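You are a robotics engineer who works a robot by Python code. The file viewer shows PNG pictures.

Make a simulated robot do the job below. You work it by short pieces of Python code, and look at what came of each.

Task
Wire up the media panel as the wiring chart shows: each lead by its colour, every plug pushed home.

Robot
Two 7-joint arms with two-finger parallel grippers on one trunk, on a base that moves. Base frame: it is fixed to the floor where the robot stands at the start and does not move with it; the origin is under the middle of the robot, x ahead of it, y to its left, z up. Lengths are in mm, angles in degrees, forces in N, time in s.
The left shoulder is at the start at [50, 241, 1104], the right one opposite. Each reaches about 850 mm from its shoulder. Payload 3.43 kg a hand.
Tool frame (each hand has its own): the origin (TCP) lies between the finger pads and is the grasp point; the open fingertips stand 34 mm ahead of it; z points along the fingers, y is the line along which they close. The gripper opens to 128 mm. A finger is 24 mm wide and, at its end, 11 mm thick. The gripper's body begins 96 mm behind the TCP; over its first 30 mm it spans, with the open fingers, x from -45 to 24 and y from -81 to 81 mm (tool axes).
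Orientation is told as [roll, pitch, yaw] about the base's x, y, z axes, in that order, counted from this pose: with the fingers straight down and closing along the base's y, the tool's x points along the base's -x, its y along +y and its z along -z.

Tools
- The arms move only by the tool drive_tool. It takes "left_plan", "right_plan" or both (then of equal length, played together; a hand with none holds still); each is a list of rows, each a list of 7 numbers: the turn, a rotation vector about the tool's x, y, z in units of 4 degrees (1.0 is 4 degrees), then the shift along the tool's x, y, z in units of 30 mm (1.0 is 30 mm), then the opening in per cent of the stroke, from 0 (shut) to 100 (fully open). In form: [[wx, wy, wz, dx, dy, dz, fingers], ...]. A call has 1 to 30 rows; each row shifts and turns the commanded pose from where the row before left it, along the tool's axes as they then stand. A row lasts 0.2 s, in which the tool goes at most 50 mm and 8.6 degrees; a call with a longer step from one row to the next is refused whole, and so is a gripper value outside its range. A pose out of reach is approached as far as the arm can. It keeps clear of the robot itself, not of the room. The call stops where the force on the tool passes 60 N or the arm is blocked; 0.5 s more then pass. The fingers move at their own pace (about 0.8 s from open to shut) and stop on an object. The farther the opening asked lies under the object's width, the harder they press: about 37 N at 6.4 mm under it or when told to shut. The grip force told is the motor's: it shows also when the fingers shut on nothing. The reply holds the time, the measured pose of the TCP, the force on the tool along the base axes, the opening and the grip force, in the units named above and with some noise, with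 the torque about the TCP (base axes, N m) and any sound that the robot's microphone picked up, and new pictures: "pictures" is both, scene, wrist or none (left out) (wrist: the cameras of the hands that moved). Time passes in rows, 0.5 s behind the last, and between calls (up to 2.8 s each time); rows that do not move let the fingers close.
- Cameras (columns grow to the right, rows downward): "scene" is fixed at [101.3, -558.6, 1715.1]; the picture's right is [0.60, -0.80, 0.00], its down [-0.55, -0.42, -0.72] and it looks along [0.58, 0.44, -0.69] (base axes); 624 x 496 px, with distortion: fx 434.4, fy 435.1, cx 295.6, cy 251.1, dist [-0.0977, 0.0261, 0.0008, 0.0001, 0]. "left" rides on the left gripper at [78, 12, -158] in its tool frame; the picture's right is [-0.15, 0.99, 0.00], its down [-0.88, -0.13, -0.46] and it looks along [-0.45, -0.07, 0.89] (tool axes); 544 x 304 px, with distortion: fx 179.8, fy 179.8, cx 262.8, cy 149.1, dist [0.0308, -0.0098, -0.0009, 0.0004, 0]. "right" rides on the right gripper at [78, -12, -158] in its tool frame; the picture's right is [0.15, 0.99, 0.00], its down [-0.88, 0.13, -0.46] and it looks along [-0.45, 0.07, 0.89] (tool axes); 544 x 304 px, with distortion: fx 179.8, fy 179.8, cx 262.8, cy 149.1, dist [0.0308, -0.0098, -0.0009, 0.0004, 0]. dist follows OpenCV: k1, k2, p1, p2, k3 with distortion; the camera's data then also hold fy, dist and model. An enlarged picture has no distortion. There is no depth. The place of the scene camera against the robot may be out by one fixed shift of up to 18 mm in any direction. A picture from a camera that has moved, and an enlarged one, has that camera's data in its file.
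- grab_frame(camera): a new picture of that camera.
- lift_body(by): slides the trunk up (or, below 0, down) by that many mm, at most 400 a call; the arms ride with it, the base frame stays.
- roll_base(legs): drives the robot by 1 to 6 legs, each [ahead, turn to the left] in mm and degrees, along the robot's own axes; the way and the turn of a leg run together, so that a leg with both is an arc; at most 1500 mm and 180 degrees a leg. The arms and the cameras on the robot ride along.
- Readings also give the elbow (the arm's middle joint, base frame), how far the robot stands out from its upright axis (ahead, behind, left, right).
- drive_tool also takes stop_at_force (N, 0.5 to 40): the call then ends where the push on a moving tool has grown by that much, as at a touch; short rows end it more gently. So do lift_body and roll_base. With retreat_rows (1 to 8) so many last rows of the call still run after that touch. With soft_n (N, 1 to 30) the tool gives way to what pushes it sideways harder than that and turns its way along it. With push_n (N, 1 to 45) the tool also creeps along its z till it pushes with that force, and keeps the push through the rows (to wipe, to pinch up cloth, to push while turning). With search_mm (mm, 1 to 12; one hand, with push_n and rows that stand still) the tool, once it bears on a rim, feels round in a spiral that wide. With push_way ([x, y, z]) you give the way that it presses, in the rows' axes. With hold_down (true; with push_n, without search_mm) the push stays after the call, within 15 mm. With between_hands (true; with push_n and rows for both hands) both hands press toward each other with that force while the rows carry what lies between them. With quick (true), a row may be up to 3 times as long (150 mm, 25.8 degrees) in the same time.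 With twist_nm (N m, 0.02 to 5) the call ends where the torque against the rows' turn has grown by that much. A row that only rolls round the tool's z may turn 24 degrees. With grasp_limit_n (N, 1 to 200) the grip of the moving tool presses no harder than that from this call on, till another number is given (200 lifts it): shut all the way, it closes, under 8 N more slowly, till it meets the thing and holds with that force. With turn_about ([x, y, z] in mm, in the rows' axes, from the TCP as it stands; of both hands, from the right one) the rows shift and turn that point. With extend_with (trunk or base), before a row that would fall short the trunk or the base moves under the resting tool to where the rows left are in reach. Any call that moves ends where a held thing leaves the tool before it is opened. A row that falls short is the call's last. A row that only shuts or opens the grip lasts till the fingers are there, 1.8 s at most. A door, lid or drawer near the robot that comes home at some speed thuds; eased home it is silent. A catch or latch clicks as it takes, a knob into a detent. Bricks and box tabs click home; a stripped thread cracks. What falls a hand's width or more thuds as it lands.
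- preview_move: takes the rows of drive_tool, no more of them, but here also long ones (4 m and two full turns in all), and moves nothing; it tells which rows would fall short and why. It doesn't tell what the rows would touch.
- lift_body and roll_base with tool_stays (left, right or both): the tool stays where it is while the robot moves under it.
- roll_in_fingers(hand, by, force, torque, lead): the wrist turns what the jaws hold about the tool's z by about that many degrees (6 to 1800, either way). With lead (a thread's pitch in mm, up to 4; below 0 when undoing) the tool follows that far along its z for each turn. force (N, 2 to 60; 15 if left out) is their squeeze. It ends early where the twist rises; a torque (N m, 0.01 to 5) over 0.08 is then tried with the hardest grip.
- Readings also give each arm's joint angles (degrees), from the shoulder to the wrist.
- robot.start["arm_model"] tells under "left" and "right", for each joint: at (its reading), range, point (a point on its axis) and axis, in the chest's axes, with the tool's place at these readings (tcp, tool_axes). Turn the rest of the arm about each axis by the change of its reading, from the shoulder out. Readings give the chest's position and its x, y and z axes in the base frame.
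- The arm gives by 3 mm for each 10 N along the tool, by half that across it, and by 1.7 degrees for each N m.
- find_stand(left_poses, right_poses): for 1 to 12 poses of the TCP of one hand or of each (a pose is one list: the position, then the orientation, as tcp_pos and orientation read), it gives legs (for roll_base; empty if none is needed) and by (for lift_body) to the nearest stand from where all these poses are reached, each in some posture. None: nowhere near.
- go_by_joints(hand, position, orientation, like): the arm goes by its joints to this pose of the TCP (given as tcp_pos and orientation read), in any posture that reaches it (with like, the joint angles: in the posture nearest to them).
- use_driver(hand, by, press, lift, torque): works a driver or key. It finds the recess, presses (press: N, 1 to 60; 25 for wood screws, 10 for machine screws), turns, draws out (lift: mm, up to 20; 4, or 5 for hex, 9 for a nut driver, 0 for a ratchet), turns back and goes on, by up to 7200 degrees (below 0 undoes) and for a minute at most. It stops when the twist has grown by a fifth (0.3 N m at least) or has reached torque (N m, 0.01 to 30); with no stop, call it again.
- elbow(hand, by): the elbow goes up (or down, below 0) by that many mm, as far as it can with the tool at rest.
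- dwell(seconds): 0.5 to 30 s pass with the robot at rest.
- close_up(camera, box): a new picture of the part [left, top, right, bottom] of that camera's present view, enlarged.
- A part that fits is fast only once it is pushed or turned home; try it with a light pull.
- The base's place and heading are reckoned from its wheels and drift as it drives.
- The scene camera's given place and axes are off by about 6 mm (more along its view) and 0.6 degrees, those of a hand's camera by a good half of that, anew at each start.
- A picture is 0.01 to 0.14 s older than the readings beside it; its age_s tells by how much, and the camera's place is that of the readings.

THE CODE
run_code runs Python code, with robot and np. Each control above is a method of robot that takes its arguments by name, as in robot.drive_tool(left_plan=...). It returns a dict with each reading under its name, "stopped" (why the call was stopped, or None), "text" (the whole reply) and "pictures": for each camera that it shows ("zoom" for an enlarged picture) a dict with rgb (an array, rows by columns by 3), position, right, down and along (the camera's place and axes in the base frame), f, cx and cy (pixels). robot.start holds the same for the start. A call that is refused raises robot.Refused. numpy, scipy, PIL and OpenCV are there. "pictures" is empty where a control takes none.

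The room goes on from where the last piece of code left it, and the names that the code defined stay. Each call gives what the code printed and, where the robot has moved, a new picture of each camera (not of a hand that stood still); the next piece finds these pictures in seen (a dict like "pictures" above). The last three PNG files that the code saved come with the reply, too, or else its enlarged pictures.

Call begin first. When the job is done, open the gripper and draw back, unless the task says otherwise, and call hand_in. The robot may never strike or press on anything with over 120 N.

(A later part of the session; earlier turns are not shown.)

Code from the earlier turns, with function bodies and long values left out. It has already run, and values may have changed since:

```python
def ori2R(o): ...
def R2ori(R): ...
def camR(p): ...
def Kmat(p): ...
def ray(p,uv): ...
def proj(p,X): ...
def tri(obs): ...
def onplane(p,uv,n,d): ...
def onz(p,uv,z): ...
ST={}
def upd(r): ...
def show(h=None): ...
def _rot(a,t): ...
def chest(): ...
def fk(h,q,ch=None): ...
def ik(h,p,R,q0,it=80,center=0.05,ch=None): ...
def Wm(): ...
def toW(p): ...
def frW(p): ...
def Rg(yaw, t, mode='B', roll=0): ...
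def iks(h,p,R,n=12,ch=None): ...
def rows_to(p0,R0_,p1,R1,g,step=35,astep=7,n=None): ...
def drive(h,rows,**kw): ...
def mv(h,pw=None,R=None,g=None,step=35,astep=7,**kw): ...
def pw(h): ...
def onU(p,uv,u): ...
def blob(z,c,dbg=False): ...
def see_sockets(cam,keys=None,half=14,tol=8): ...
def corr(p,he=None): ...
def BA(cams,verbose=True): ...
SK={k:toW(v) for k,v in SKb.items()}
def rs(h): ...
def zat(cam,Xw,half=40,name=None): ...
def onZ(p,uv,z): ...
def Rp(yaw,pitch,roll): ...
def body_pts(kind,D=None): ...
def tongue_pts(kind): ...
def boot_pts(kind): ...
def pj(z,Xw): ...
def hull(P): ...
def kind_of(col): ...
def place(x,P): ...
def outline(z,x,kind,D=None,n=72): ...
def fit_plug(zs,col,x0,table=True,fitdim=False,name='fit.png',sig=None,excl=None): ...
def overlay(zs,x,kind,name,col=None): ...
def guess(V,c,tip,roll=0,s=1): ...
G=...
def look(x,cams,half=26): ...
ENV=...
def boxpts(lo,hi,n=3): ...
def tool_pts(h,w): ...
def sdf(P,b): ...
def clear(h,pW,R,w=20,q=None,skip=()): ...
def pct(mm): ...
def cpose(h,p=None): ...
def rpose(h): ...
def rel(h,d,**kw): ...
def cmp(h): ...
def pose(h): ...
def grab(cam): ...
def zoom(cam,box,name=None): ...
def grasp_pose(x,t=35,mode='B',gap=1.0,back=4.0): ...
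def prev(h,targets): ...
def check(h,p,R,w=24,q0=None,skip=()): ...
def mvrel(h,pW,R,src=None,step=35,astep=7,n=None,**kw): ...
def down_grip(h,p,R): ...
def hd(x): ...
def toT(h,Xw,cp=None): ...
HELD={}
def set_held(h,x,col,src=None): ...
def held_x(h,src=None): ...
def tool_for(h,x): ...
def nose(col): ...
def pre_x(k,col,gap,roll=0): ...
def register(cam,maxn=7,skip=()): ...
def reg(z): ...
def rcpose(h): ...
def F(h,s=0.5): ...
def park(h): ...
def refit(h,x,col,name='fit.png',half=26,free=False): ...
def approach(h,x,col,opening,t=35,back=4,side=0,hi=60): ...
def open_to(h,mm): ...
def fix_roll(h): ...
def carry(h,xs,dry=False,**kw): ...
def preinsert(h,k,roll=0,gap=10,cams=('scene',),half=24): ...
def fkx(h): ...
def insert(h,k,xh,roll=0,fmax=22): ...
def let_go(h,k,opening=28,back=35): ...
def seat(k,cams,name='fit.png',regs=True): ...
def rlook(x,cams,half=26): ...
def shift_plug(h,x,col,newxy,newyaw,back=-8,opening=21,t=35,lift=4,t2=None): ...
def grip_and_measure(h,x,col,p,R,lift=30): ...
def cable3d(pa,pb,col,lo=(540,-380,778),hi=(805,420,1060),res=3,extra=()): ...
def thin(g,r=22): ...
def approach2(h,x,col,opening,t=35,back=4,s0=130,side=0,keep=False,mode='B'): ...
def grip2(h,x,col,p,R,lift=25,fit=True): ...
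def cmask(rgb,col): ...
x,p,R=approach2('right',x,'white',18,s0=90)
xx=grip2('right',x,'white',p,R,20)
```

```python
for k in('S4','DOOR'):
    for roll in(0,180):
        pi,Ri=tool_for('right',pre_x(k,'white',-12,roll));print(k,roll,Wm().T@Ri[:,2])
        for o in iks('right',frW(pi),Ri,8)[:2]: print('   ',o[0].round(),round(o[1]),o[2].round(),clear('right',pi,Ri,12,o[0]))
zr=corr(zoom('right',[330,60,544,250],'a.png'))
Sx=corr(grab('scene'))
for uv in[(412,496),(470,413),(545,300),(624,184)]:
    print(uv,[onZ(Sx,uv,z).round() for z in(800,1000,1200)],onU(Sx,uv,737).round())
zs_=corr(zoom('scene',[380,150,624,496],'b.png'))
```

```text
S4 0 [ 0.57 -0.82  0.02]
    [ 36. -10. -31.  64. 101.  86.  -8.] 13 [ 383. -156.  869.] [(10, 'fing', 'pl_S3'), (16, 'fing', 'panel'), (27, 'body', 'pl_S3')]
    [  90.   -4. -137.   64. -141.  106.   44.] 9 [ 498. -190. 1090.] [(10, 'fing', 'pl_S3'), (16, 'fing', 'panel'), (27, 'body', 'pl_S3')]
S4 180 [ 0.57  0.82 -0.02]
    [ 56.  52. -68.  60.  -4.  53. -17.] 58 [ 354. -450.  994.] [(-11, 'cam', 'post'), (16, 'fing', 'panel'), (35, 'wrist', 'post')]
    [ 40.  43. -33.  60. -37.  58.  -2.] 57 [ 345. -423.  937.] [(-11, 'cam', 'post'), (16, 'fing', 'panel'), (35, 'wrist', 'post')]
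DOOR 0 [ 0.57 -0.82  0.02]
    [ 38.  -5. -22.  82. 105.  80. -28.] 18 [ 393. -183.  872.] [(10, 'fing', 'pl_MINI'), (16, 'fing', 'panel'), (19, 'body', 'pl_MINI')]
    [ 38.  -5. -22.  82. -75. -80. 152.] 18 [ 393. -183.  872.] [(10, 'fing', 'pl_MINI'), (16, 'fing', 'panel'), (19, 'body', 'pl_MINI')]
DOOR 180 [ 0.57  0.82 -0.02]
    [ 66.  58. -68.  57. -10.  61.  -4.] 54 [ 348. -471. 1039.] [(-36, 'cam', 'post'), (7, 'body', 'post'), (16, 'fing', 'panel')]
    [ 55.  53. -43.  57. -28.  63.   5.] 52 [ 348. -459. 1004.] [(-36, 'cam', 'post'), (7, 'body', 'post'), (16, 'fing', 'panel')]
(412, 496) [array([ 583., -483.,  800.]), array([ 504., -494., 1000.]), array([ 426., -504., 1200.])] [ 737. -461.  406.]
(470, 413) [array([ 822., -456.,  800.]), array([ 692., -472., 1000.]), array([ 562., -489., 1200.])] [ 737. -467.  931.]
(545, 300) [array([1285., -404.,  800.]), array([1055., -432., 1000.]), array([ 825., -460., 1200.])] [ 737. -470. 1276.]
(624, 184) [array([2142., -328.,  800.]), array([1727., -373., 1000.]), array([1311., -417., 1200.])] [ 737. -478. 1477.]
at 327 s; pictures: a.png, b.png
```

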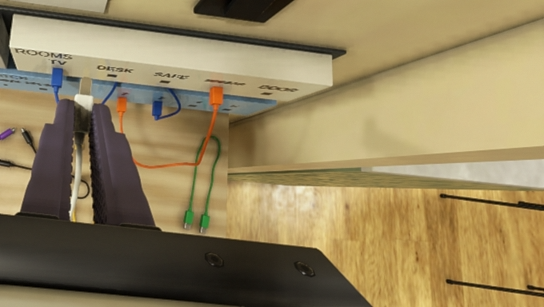

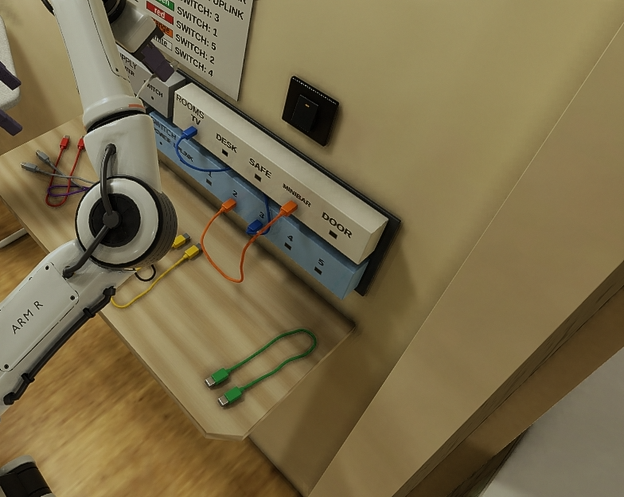

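```python
ENV['post']=([735,-600,0],[900,-465,2500])
carry('right',[[640,-20,1210,0,0,90],[640,-235,1210,0,0,90]],step=15)
mv('left',[600,20,980],Rg(-60,55,'B'))
robot.dwell(seconds=1)
za=zat('left',[600,-235,900],170,'a.png');zb=zat('scene',[600,-235,900],170,'b.png')
```

```text
right q [140.  15. -92.  83. -76.  94.  67.] err 0.0 margin 21 elbow [ 382. -281. 1336.] [(212, 'fing', 'wall'), (226, 'cam', 'wall'), (237, 'fing', 'panel')]
right q [138.  47. -91.  95. -80.  98.  48.] err 0.0 margin 17 elbow [ 330. -432. 1271.] [(212, 'fing', 'wall'), (214, 'body', 'post'), (226, 'cam', 'wall')]
every row is in reach
right [ 640.7 -234.6 1210.2    0.1   -0.1   89.8] [-0.42 -0.91 -0.3 ] 11.7 [129.0, 46.2, -77.8, 94.2, -85.7, 104.9, 48.3]
at 336 s; pictures: scene, right, left, a.png, b.png
```

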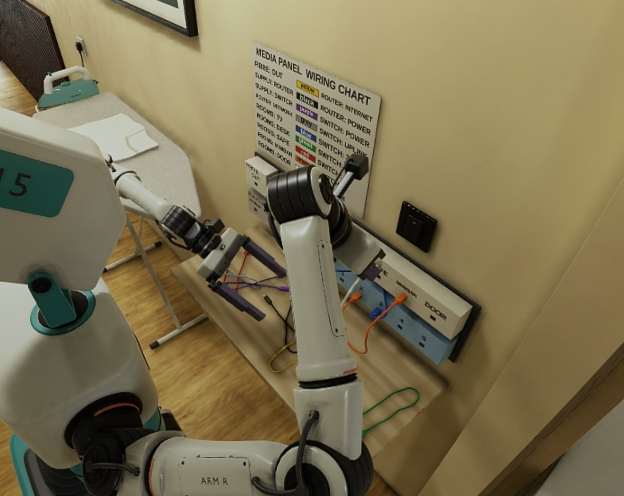

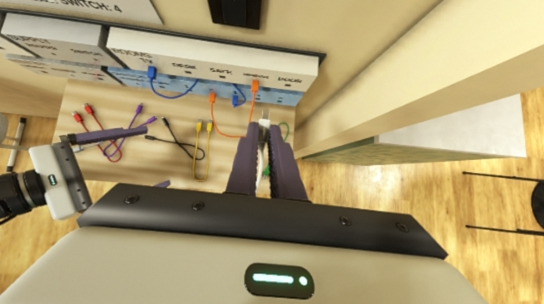

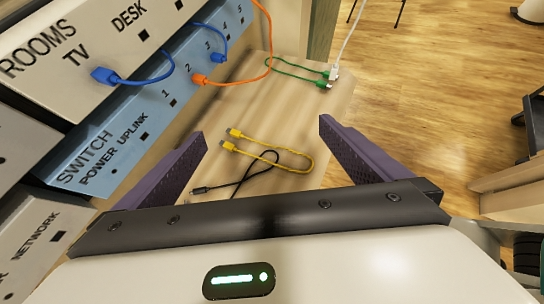

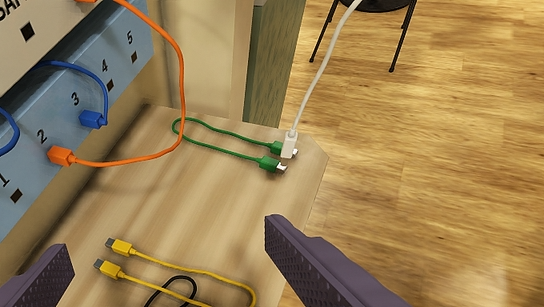

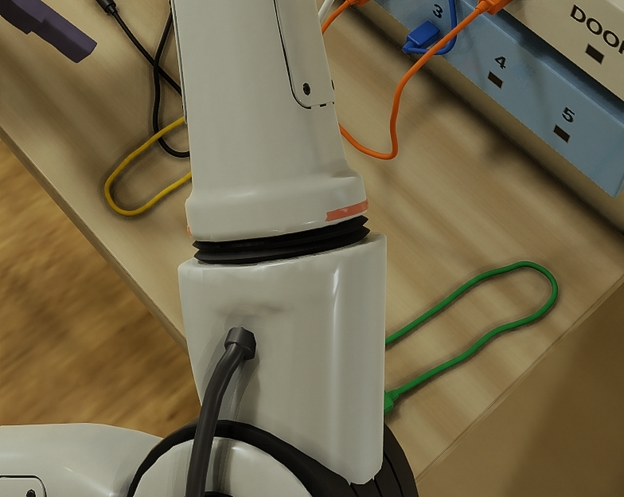

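```python
def onV(p,uv,v): return toW(onplane(p,uv,Wm()[:,1],v))
for uv in[(287,162),(289,147),(293,132),(325,70),(357,5)]: print(onV(za,uv,-232))
tipw=onV(za,(287,163),-232);xh=held_x('right')
d=np.array([675,-238,800])-tipw;print(d)
carry('right',[np.r_[xh[:3]+[d[0],d[1],0],0,0,90],np.r_[xh[:3]+d,0,0,90]],step=8)
robot.dwell(seconds=1.5)
za=zat('left',[660,-235,830],80,'a.png');zat('left',[660,-235,900],170,'b.png');
```

```text
[ 573.75 -232.    844.81]
[ 576.07 -232.    866.46]
[ 576.09 -232.    886.57]
[ 563.03 -232.    954.  ]
[ 554.74 -232.   1002.25]
[101.56  -6.   -43.34]
right q [131.  36. -93.  72. -85.  92.  35.] err 0.0 margin 23 elbow [ 380. -387. 1275.] [(110, 'fing', 'wall'), (123, 'cam', 'wall'), (146, 'body', 'wall')]
right q [127.  40. -93.  80. -88.  89.  40.] err 0.0 margin 26 elbow [ 380. -406. 1253.] [(110, 'fing', 'wall'), (123, 'cam', 'wall'), (138, 'fing', 'panel')]
every row is in reach
right [ 742.9 -240.1 1168.6    0.1   -0.3   90. ] [-0.1   0.49 -0.8 ] 11.7 [121.0, 39.8, -82.9, 79.7, -93.3, 94.2, 39.3]
at 343 s; pictures: scene, right, a.png, b.png
```

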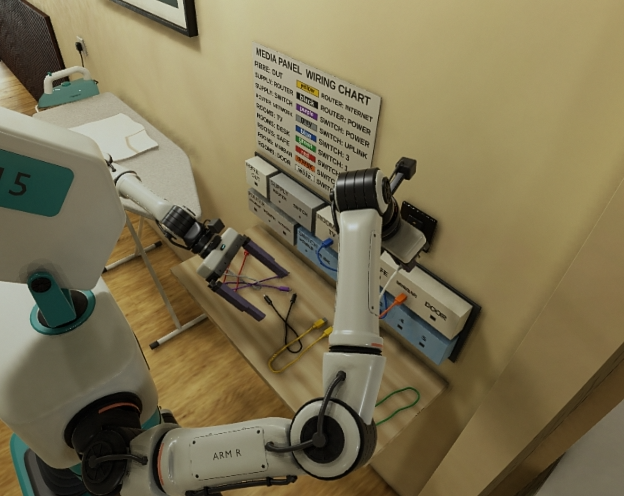

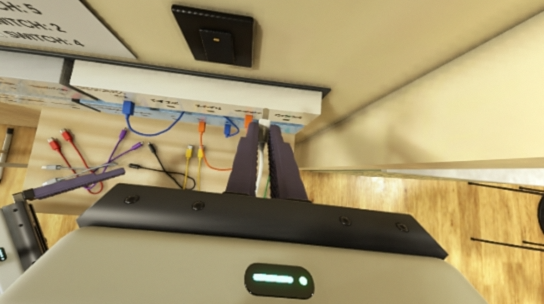

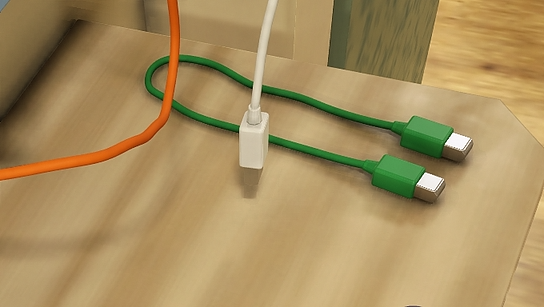

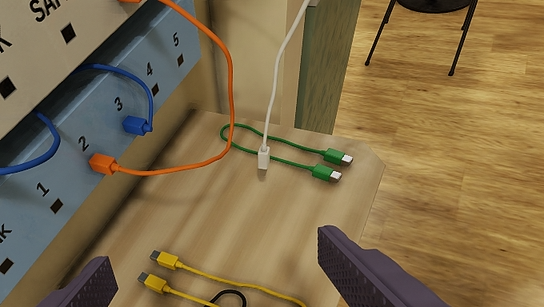

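```python
carry('right',[[742,-240,1150,0,0,90],[715,-240,1130,0,0,90],[665,-238,1085,0,0,90]],step=8)
zat('left',[650,-235,850],110,'a.png')
carry('right',[[660,-225,980,0,0,90]],step=12)
zat('left',[630,-235,850],130,'b.png');
```

```text
right q [125.  42. -92.  84. -89.  88.  42.] err 0.0 margin 27 elbow [ 381. -414. 1245.] [(110, 'fing', 'wall'), (124, 'cam', 'wall'), (124, 'fing', 'panel')]
right q [125.  47. -92.  94. -90.  88.  46.] err 0.0 margin 27 elbow [ 367. -433. 1233.] [(128, 'fing', 'panel'), (137, 'fing', 'wall'), (151, 'cam', 'wall')]
right q [122.  55. -90. 111. -92.  88.  55.] err 0.0 margin 27 elbow [ 343. -463. 1207.] [(151, 'fing', 'pl_MINI'), (153, 'fing', 'panel'), (187, 'fing', 'wall')]
every row is in reach
right [ 663.8 -238.5 1084.1   -0.     0.3   90.3] [ 0.45 -0.21  0.2 ] 11.7 [117.2, 55.9, -84.2, 111.2, -94.1, 90.6, 55.0]
right q [ 107.   59.  -90.  122. -106.   82.   64.] err 0.0 margin 22 elbow [ 349. -474. 1157.] [(119, 'fing', 'pl_MINI'), (154, 'fing', 'panel'), (154, 'fing', 'pl_S3')]
every row is in reach
right [ 659.4 -224.1  980.8    0.4   -0.1   89.9] [-0.96 -0.31 -0.4 ] 11.7 [106.2, 58.8, -88.9, 121.9, -105.9, 82.3, 63.4]
at 350 s; pictures: scene, right, a.png, b.png
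```

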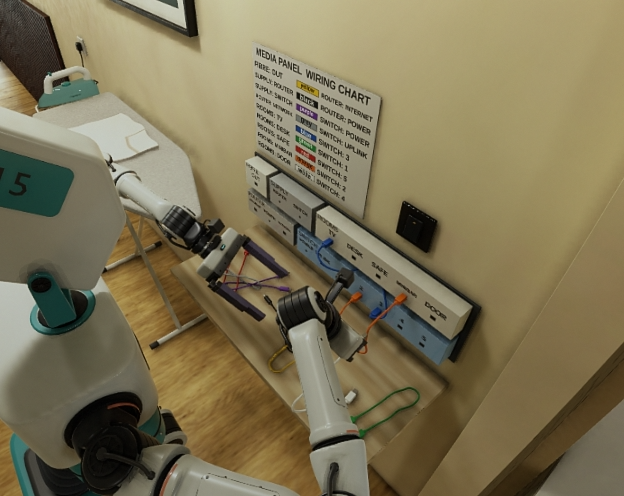

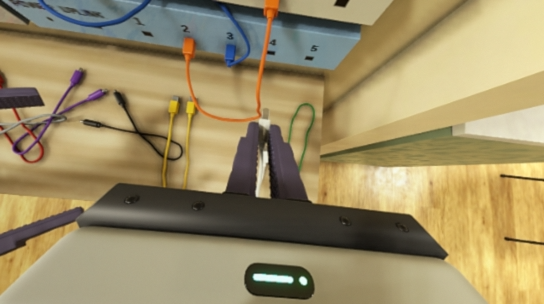

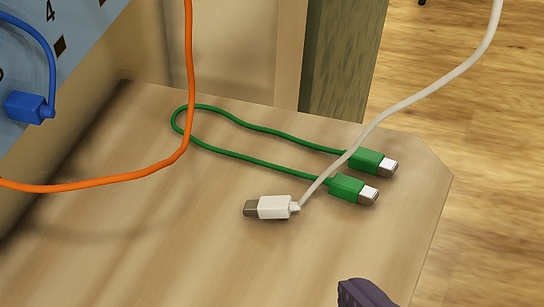

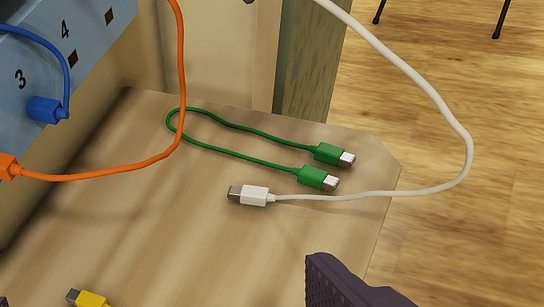

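```python
mv('left',[600,110,980],Rg(-60,55,'B'))
carry('right',[[615,-200,960,0,0,90],[615,-160,870,0,0,90],[655,-150,800,0,0,90],[660,-150,792,0,0,90]],step=12)
rel('right',[0,0,-8],step=1.5,stop_at_force=3);xh=held_x('right');print(xh)
open_to('right',26);rel('right',-toW(pose('right')[1][:,2])*40,step=10)
zat('left',[600,-190,800],110,'a.png');zat('right',[650,-190,790],70,'b.png');
```

```text
right q [ 107.   59.  -92.  132. -108.   84.   74.] err 0.0 margin 12 elbow [ 350. -474. 1157.] [(165, 'fing', 'pl_MINI'), (180, 'fing', 'pl_S3'), (192, 'fing', 'pl_S2')]
right q [  94.   50.  -97.  133. -126.   82.   86.] err 0.0 margin 11 elbow [ 393. -448. 1117.] [(102, 'fing', 'table'), (160, 'body', 'table'), (164, 'fing', 'pl_S3')]
right q [  82.   45.  -98.  122. -137.   76.   85.] err 0.0 margin 22 elbow [ 410. -429. 1070.] [(32, 'fing', 'table'), (90, 'body', 'table'), (143, 'fing', 'pl_S2')]
right q [  81.   45.  -98.  121. -138.   75.   84.] err 0.0 margin 23 elbow [ 411. -427. 1064.] [(24, 'fing', 'table'), (82, 'body', 'table'), (142, 'cam', 'pl_MINI')]
every row is in reach
right [ 661.1 -151.   791.9   -0.     0.1   90.3] [-0.26  0.25  0.2 ] 11.7 [85.8, 44.6, -103.7, 120.5, -137.0, 72.1, 87.0]
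STOP stopped in row 5 (right hand): the force on the tool changed by as much as was asked; the commanded pose now lies on the row's line, as far along as the tool got
[ 661.14 -149.78  789.41   -0.07    0.16   90.31]
at 361 s; pictures: scene, right, left, a.png, b.png
```

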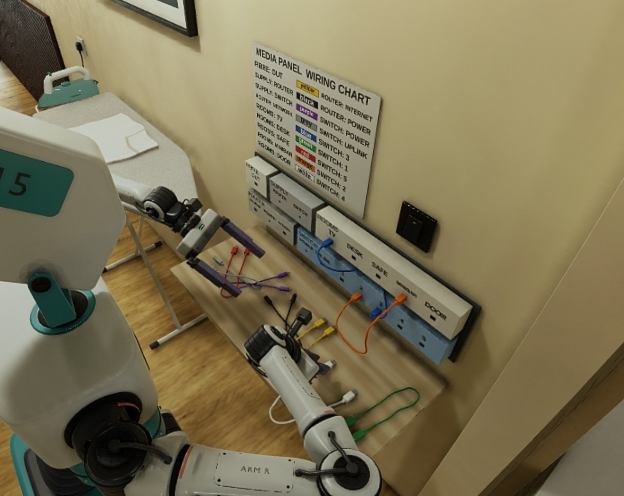

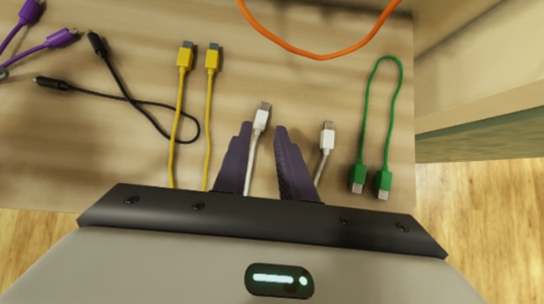

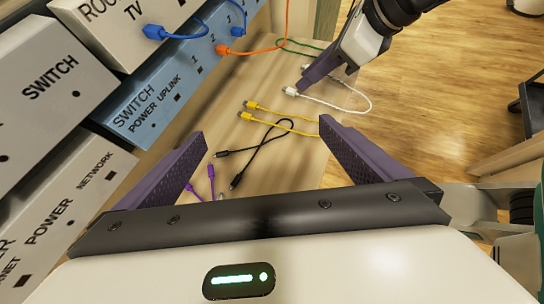

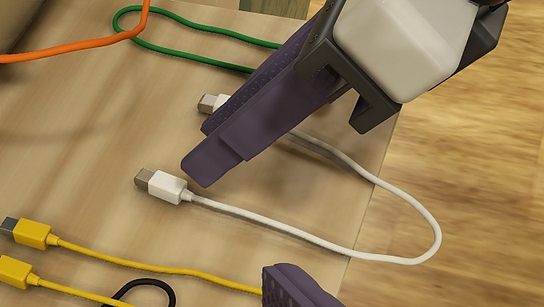

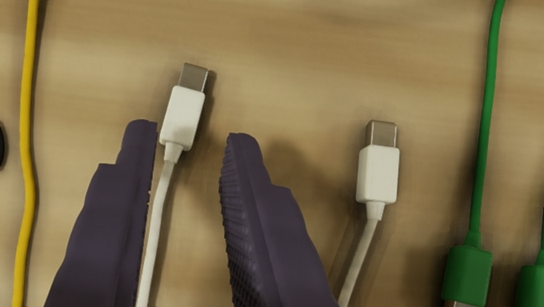

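```python
Vr=corr(grab('right'))
G['w2']=guess(Vr,(261,119.5),(265,103));G['w1']=guess(Vr,(327,139),(329,123));print(G['w2'],G['w1'])
G['w2']=fit_plug(look(G['w2'],['right','left']),'white',G['w2'],name='a.png')
x=G['w2'].copy();x[2]=786.4;x[4:]=0
x,p,R=approach2('right',x,'white',24,s0=45)
xx=grip2('right',x,'white',p,R,25)
if xx is not None:
    carry('right',[[665,-229,840,0,0,0],[720,-229,880,0,0,0],[750,-229,903,0,0,0]],step=12)
    xh,zs=preinsert('right','S4',0,cams=('left',),half=30)
```

```text
[ 664.03 -147.29  786.     -8.13    0.      0.  ] [ 646.39 -240.55  786.     -4.64    0.      0.  ]
white x [ 663.5 -147.   787.4   -9.5    0.7    0.8] low 781.2 med 0.05 inl 0.96 
right q [  84.   39. -103.  118. -137.   79.   95.] err 0.0 margin 26 elbow [ 431. -403. 1077.] [(21, 'fing', 'table'), (78, 'body', 'table'), (139, 'fing', 'pl_S2')]
white x [ 662.8 -148.   786.4   -9.7    0.     0.5] low 780.3 med 0.04 inl 0.98 
white x [ 663.3 -148.6  786.4   -9.3    0.    -0.2] low 780.3 med 0.04 inl 0.98 
to go [ 0.1  0.1 27.7] w 24.0 [86.1, 40.3, -100.5, 122.7, -134.9, 83.2, 96.3] [ 0.55  0.32 -0.1 ]
STOP stopped in row 8 (right hand): the force on the tool changed by as much as was asked; the commanded pose now lies on the row's line, as far along as the tool got
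touch at [-0.33  1.95 -1.14] [-0.3, 0.5, 0.7]
grip 14.1 36.6 [0.0, -0.1, -0.3]
white x [ 643.5 -151.2  786.9  -13.     0.    -0. ] low 780.8 med 3.41 inl 0.33 
in hand [-15.29   5.77  25.13] axis [0.82 0.06 0.57]
right q [  80.   59.  -87.  119. -127.   68.   61.] err 0.0 margin 25 elbow [ 351. -475. 1079.] [(74, 'fing', 'table'), (105, 'fing', 'pl_S3'), (117, 'cam', 'pl_MINI')]
right q [  88.   53.  -88.  107. -119.   68.   54.] err 0.0 margin 37 elbow [ 381. -456. 1100.] [(50, 'fing', 'pl_S3'), (75, 'fing', 'panel'), (81, 'body', 'pl_MINI')]
right q [  92.   49.  -89.   99. -114.   68.   49.] err 0.0 margin 45 elbow [ 397. -442. 1114.] [(35, 'fing', 'pl_S3'), (45, 'fing', 'panel'), (47, 'fing', 'pl_MINI')]
every row is in reach
right [ 749.1 -229.7  902.    -0.     0.1    0.1] [ 0.2   0.04 -0.6 ] 14.1 [96.5, 49.4, -94.9, 99.8, -112.3, 65.0, 50.6]
right q [  93.   46.  -90.   92. -112.   66.   46.] err 0.0 margin 49 elbow [ 411. -430. 1116.] [(19, 'fing', 'panel'), (23, 'body', 'pl_MINI'), (28, 'fing', 'pl_MINI')]
  !! off target by 9.2 mm 1.3 deg [96.2, 45.7, -94.2, 93.2, -109.6, 65.6, 47.0]
  !! off target by 8.4 mm 1.8 deg [96.1, 45.2, -94.1, 92.1, -108.9, 65.8, 45.7]
reg right ['SAFE', 'DOOR', 'S5', 'S1'] [-0.   -0.12  0.84  0.05  0.06  0.03] res 0.03
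held rel [-19.2   0.1   0.1   0.3  -1.7  -0.3]
reg left ['SS', 'NET', 'SP', 'RP', 'UP', 'S1'] [-0.15  0.42  0.36  0.05  0.02 -0.08] res 0.05
at 376 s; pictures: scene, right, left, a.png, held.png, fit.png
```

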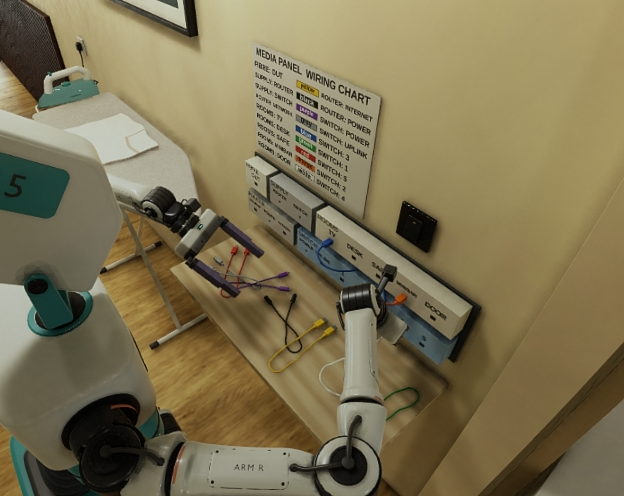

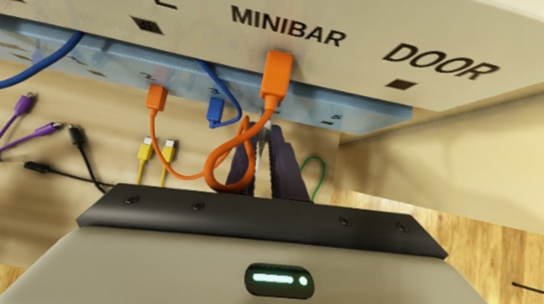

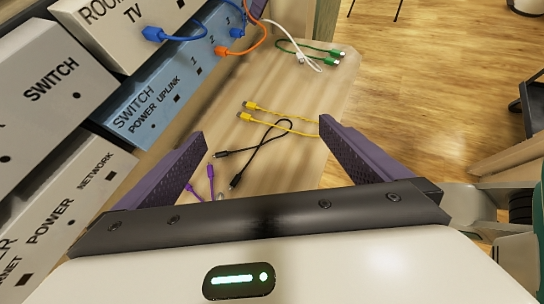

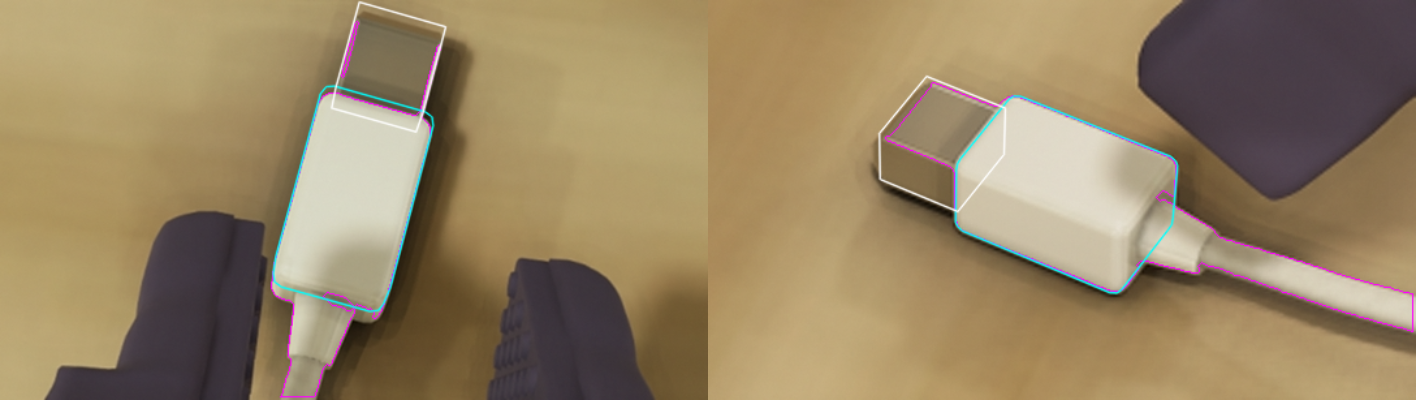

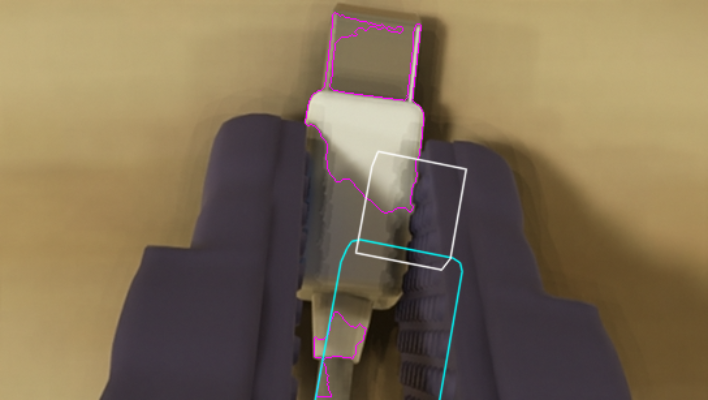

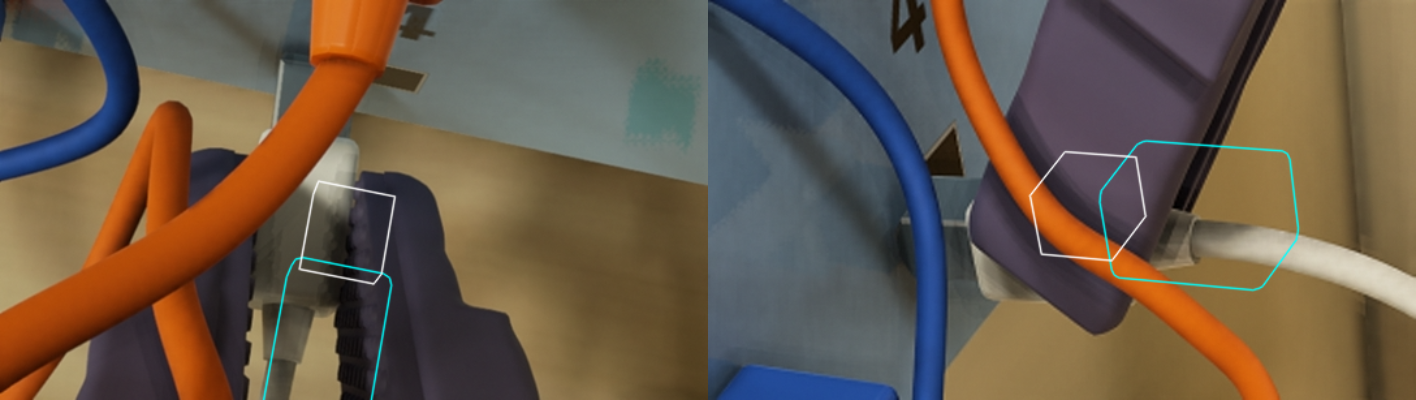

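```python
print('force now',toW(ST['right_contact_force']))
rel('right',[-45,0,0],step=6);print(F('right'));show('right')
HELD['right']['p']=np.array([0.6,-0.5,36.4]);HELD['right']['R']=np.c_[[np.cos(np.radians(35)),0,np.sin(np.radians(35))],[0,-1,0],[np.sin(np.radians(35)),0,-np.cos(np.radians(35))]]
register('right');xh=held_x('right',rcpose('right'));print(xh)
zs=[reg(zat('right',xh[:3],28)),reg(zat('left',xh[:3],28))];overlay(zs,xh,'flat','fit.png')
```

```text
force now [-40.47  -2.98   3.9 ]
[0.27 0.05 0.14]
right [673.8, -370.6, 932.3] [0.2, 36.1, 172.0] F [-0.6, 0.1, 0.0] w 14.1 g 36.4 q [97.5, 50.8, -95.8, 103.1, -113.4, 65.1, 52.5]
reg right ['DOOR', 'S5', 'S1'] [ 1.18  0.04 -0.65 -0.05  0.01  0.02] res 0.03
[ 758.92 -220.72  903.53    3.97    1.23   -0.17]
at 379 s; pictures: scene, right, left, fit.png
```

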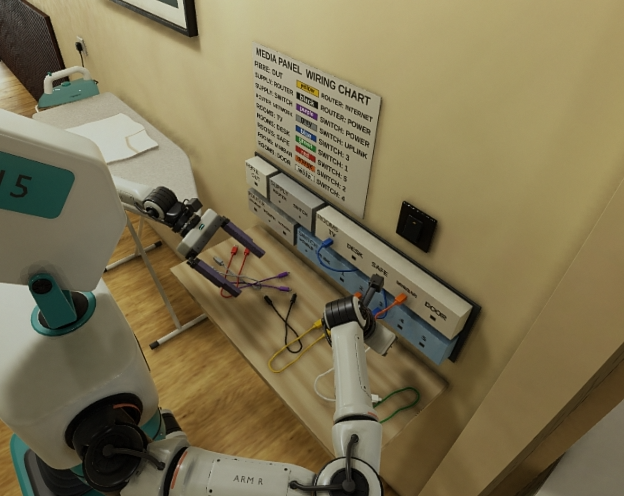

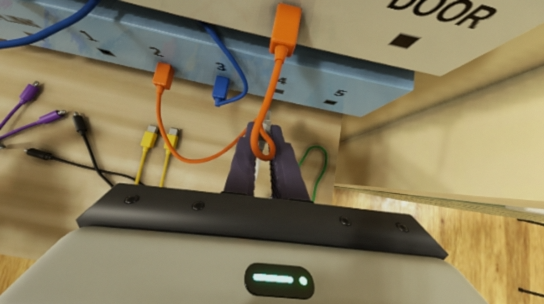

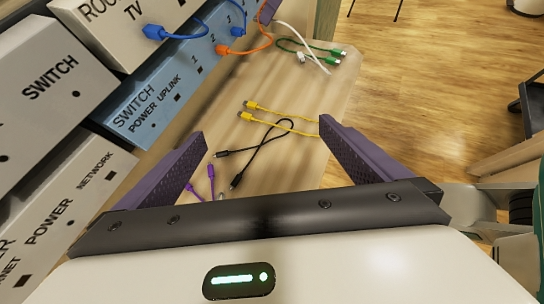

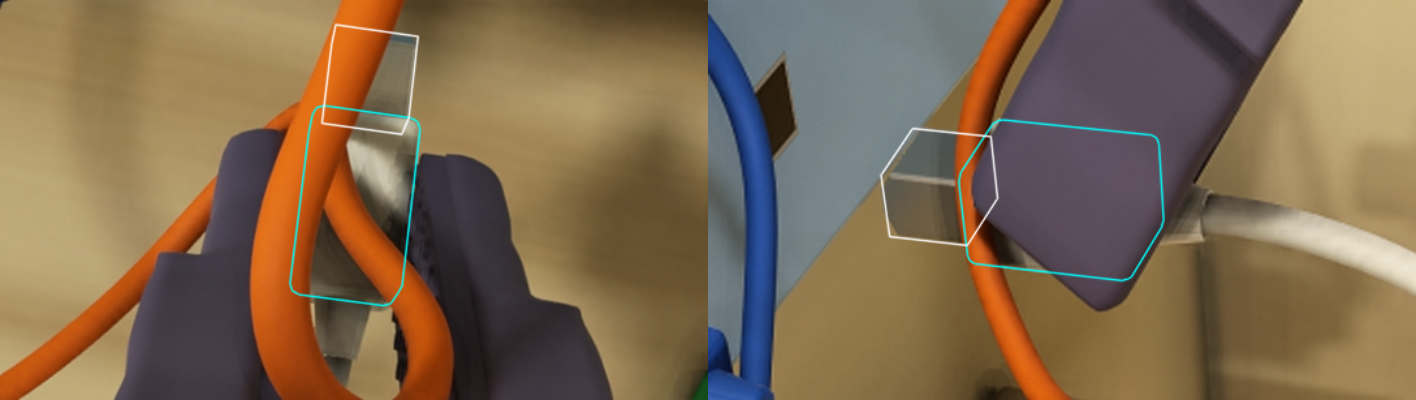

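```python
_fp=fit_plug
def fit_plug(zs,col,x0,*a,**k):
    x=_fp(zs,col,x0,*a,**k)
    if k.get('name')=='held.png' and (np.linalg.norm(x[:3]-np.array(x0[:3]))>1.6 or abs(x[3]-x0[3])>4):
        print('   fit rejected, using the prediction');x=np.array(x0,float);overlay(zs,x,kind_of(col),'held.png')
    return x
def preinsert(h,k,roll=0,gap=10,cams=('scene',),half=24):
    col=HELD[h]['col']
    p,R=tool_for(h,pre_x(k,col,gap,roll));check(h,p,R,14)
    mv(h,p,R,step=5,astep=3,stop_at_force=5)
    if not ST['stopped']: mv(h,p,R,stop_at_force=5)
    register(h)
    xh=held_x(h,rcpose(h));print('held rel',(xh-pre_x(k,col,0,0)).round(1),'F',F(h))
    zs=[reg(zat(h,SK[k]-[gap+10,0,0],half))]
    for c in cams:
        if c!='scene': register(c)
        zs.append(reg(zat(c,SK[k]-[gap+10,0,0],half)))
    overlay(zs,xh,kind_of(col),'fit.png');return xh,zs
carry('right',[[745,-270,903,0,0,0],[770,-265,904,0,0,0]],step=8)
xh,zs=preinsert('right','S4',0,cams=('left',),half=30)
```

```text
right q [  92.   57.  -88.  105. -114.   69.   49.] err 0.0 margin 39 elbow [ 363. -469. 1107.] [(70, 'fing', 'panel'), (70, 'fing', 'pl_MINI'), (73, 'body', 'pl_MINI')]
right q [  92.   53.  -88.   98. -113.   68.   47.] err 0.0 margin 46 elbow [ 381. -456. 1109.] [(45, 'fing', 'panel'), (47, 'body', 'pl_MINI'), (48, 'fing', 'pl_MINI')]
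every row is in reach
right [ 769.8 -265.9  902.6   -0.1    0.1    0.2] [-0.15 -0.24 -0.1 ] 14.1 [98.1, 53.2, -97.2, 98.4, -111.0, 63.8, 49.4]
right q [  94.   48.  -91.   98. -114.   69.   52.] err 0.0 margin 46 elbow [ 402. -437. 1119.] [(38, 'fing', 'pl_S3'), (40, 'fing', 'panel'), (41, 'fing', 'pl_MINI')]
reg right ['SAFE', 'DOOR', 'S4', 'S5', 'S1'] [ 1.12 -0.8  -1.57 -0.05  0.02  0.06] res 0.03
held rel [-9.  -0.9  0.6  0.  -0.2 -0.1] F [-0.25 -0.07 -0.29]
reg left ['SS', 'NET', 'SP', 'RP', 'UP', 'S1'] [-0.32  1.2   0.76  0.03  0.02  0.01] res 0.05
at 385 s; pictures: scene, right, fit.png
```

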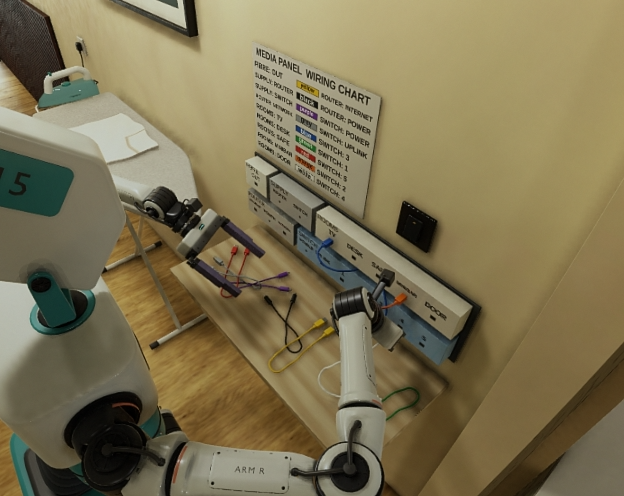

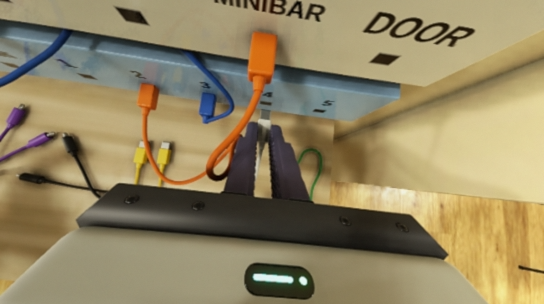

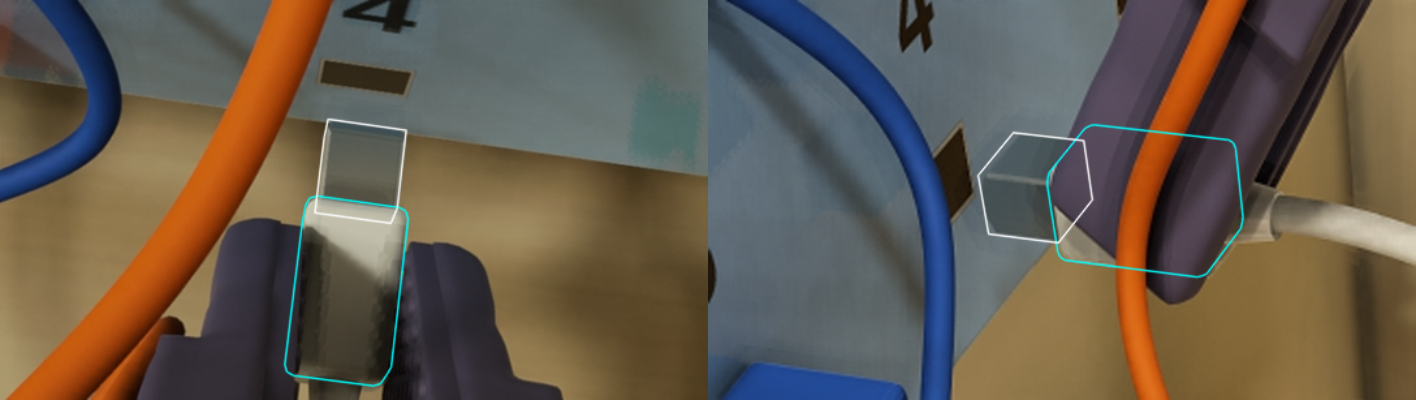

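```python
ok=insert('right','S4',xh,0,fmax=20)
if ok:
    let_go('right','S4',back=25)
    seat('S4',['left','right'])
    rel('right',[-45,0,25],step=10);rel('right',[-50,-30,10],step=12)
    mv('right',[570,-300,1010],Rg(0,30,'B'))
    zat('right',[660,-240,820],120,'a.png');zat('left',[660,-240,850],140,'b.png');
```

```text
[(-1.6, 0.2, -0.3, -0.8), (-0.7, -0.1, -0.3, -1.1), (0.8, 0.3, -0.2, -0.0), (1.9, 1.6, -0.3, -0.2), (2.9, 2.6, -0.0, -0.2), (5.2, 2.7, -0.3, 0.7), (5.9, 3.6, 0.2, 1.2), (6.1, 6.3, -0.5, 0.9), (7.7, 9.6, -0.3, 1.6), (10.3, 7.8, -0.4, 0.6), (11.6, 8.7, -0.1, 1.2), (12.0, 12.0, -0.5, 1.9), (12.6, 16.5, -1.7, 2.8), (12.7, 20.2, -1.5, 1.9)]
home [12.68 -0.18  0.34] 14.1
eased to [-3.64 -0.61 -0.63]
reg left ['SS', 'NET', 'SP', 'RP', 'UP', 'S1'] [-0.35  1.25  0.87  0.02  0.02  0.  ] res 0.05
reg right ['SAFE', 'DOOR', 'DESK', 'S5', 'S1', 'UP'] [ 0.29 -1.14 -0.32  0.   -0.01  0.15] res 0.3
white x [ 797.5 -228.8  904.2   -0.3    0.5    0.3] low 898.0 med 0.1 inl 0.69 
S4 white gap 0.11 side [ 0.1 -0.3]
at 412 s; pictures: scene, right, fit.png, a.png, b.png
```

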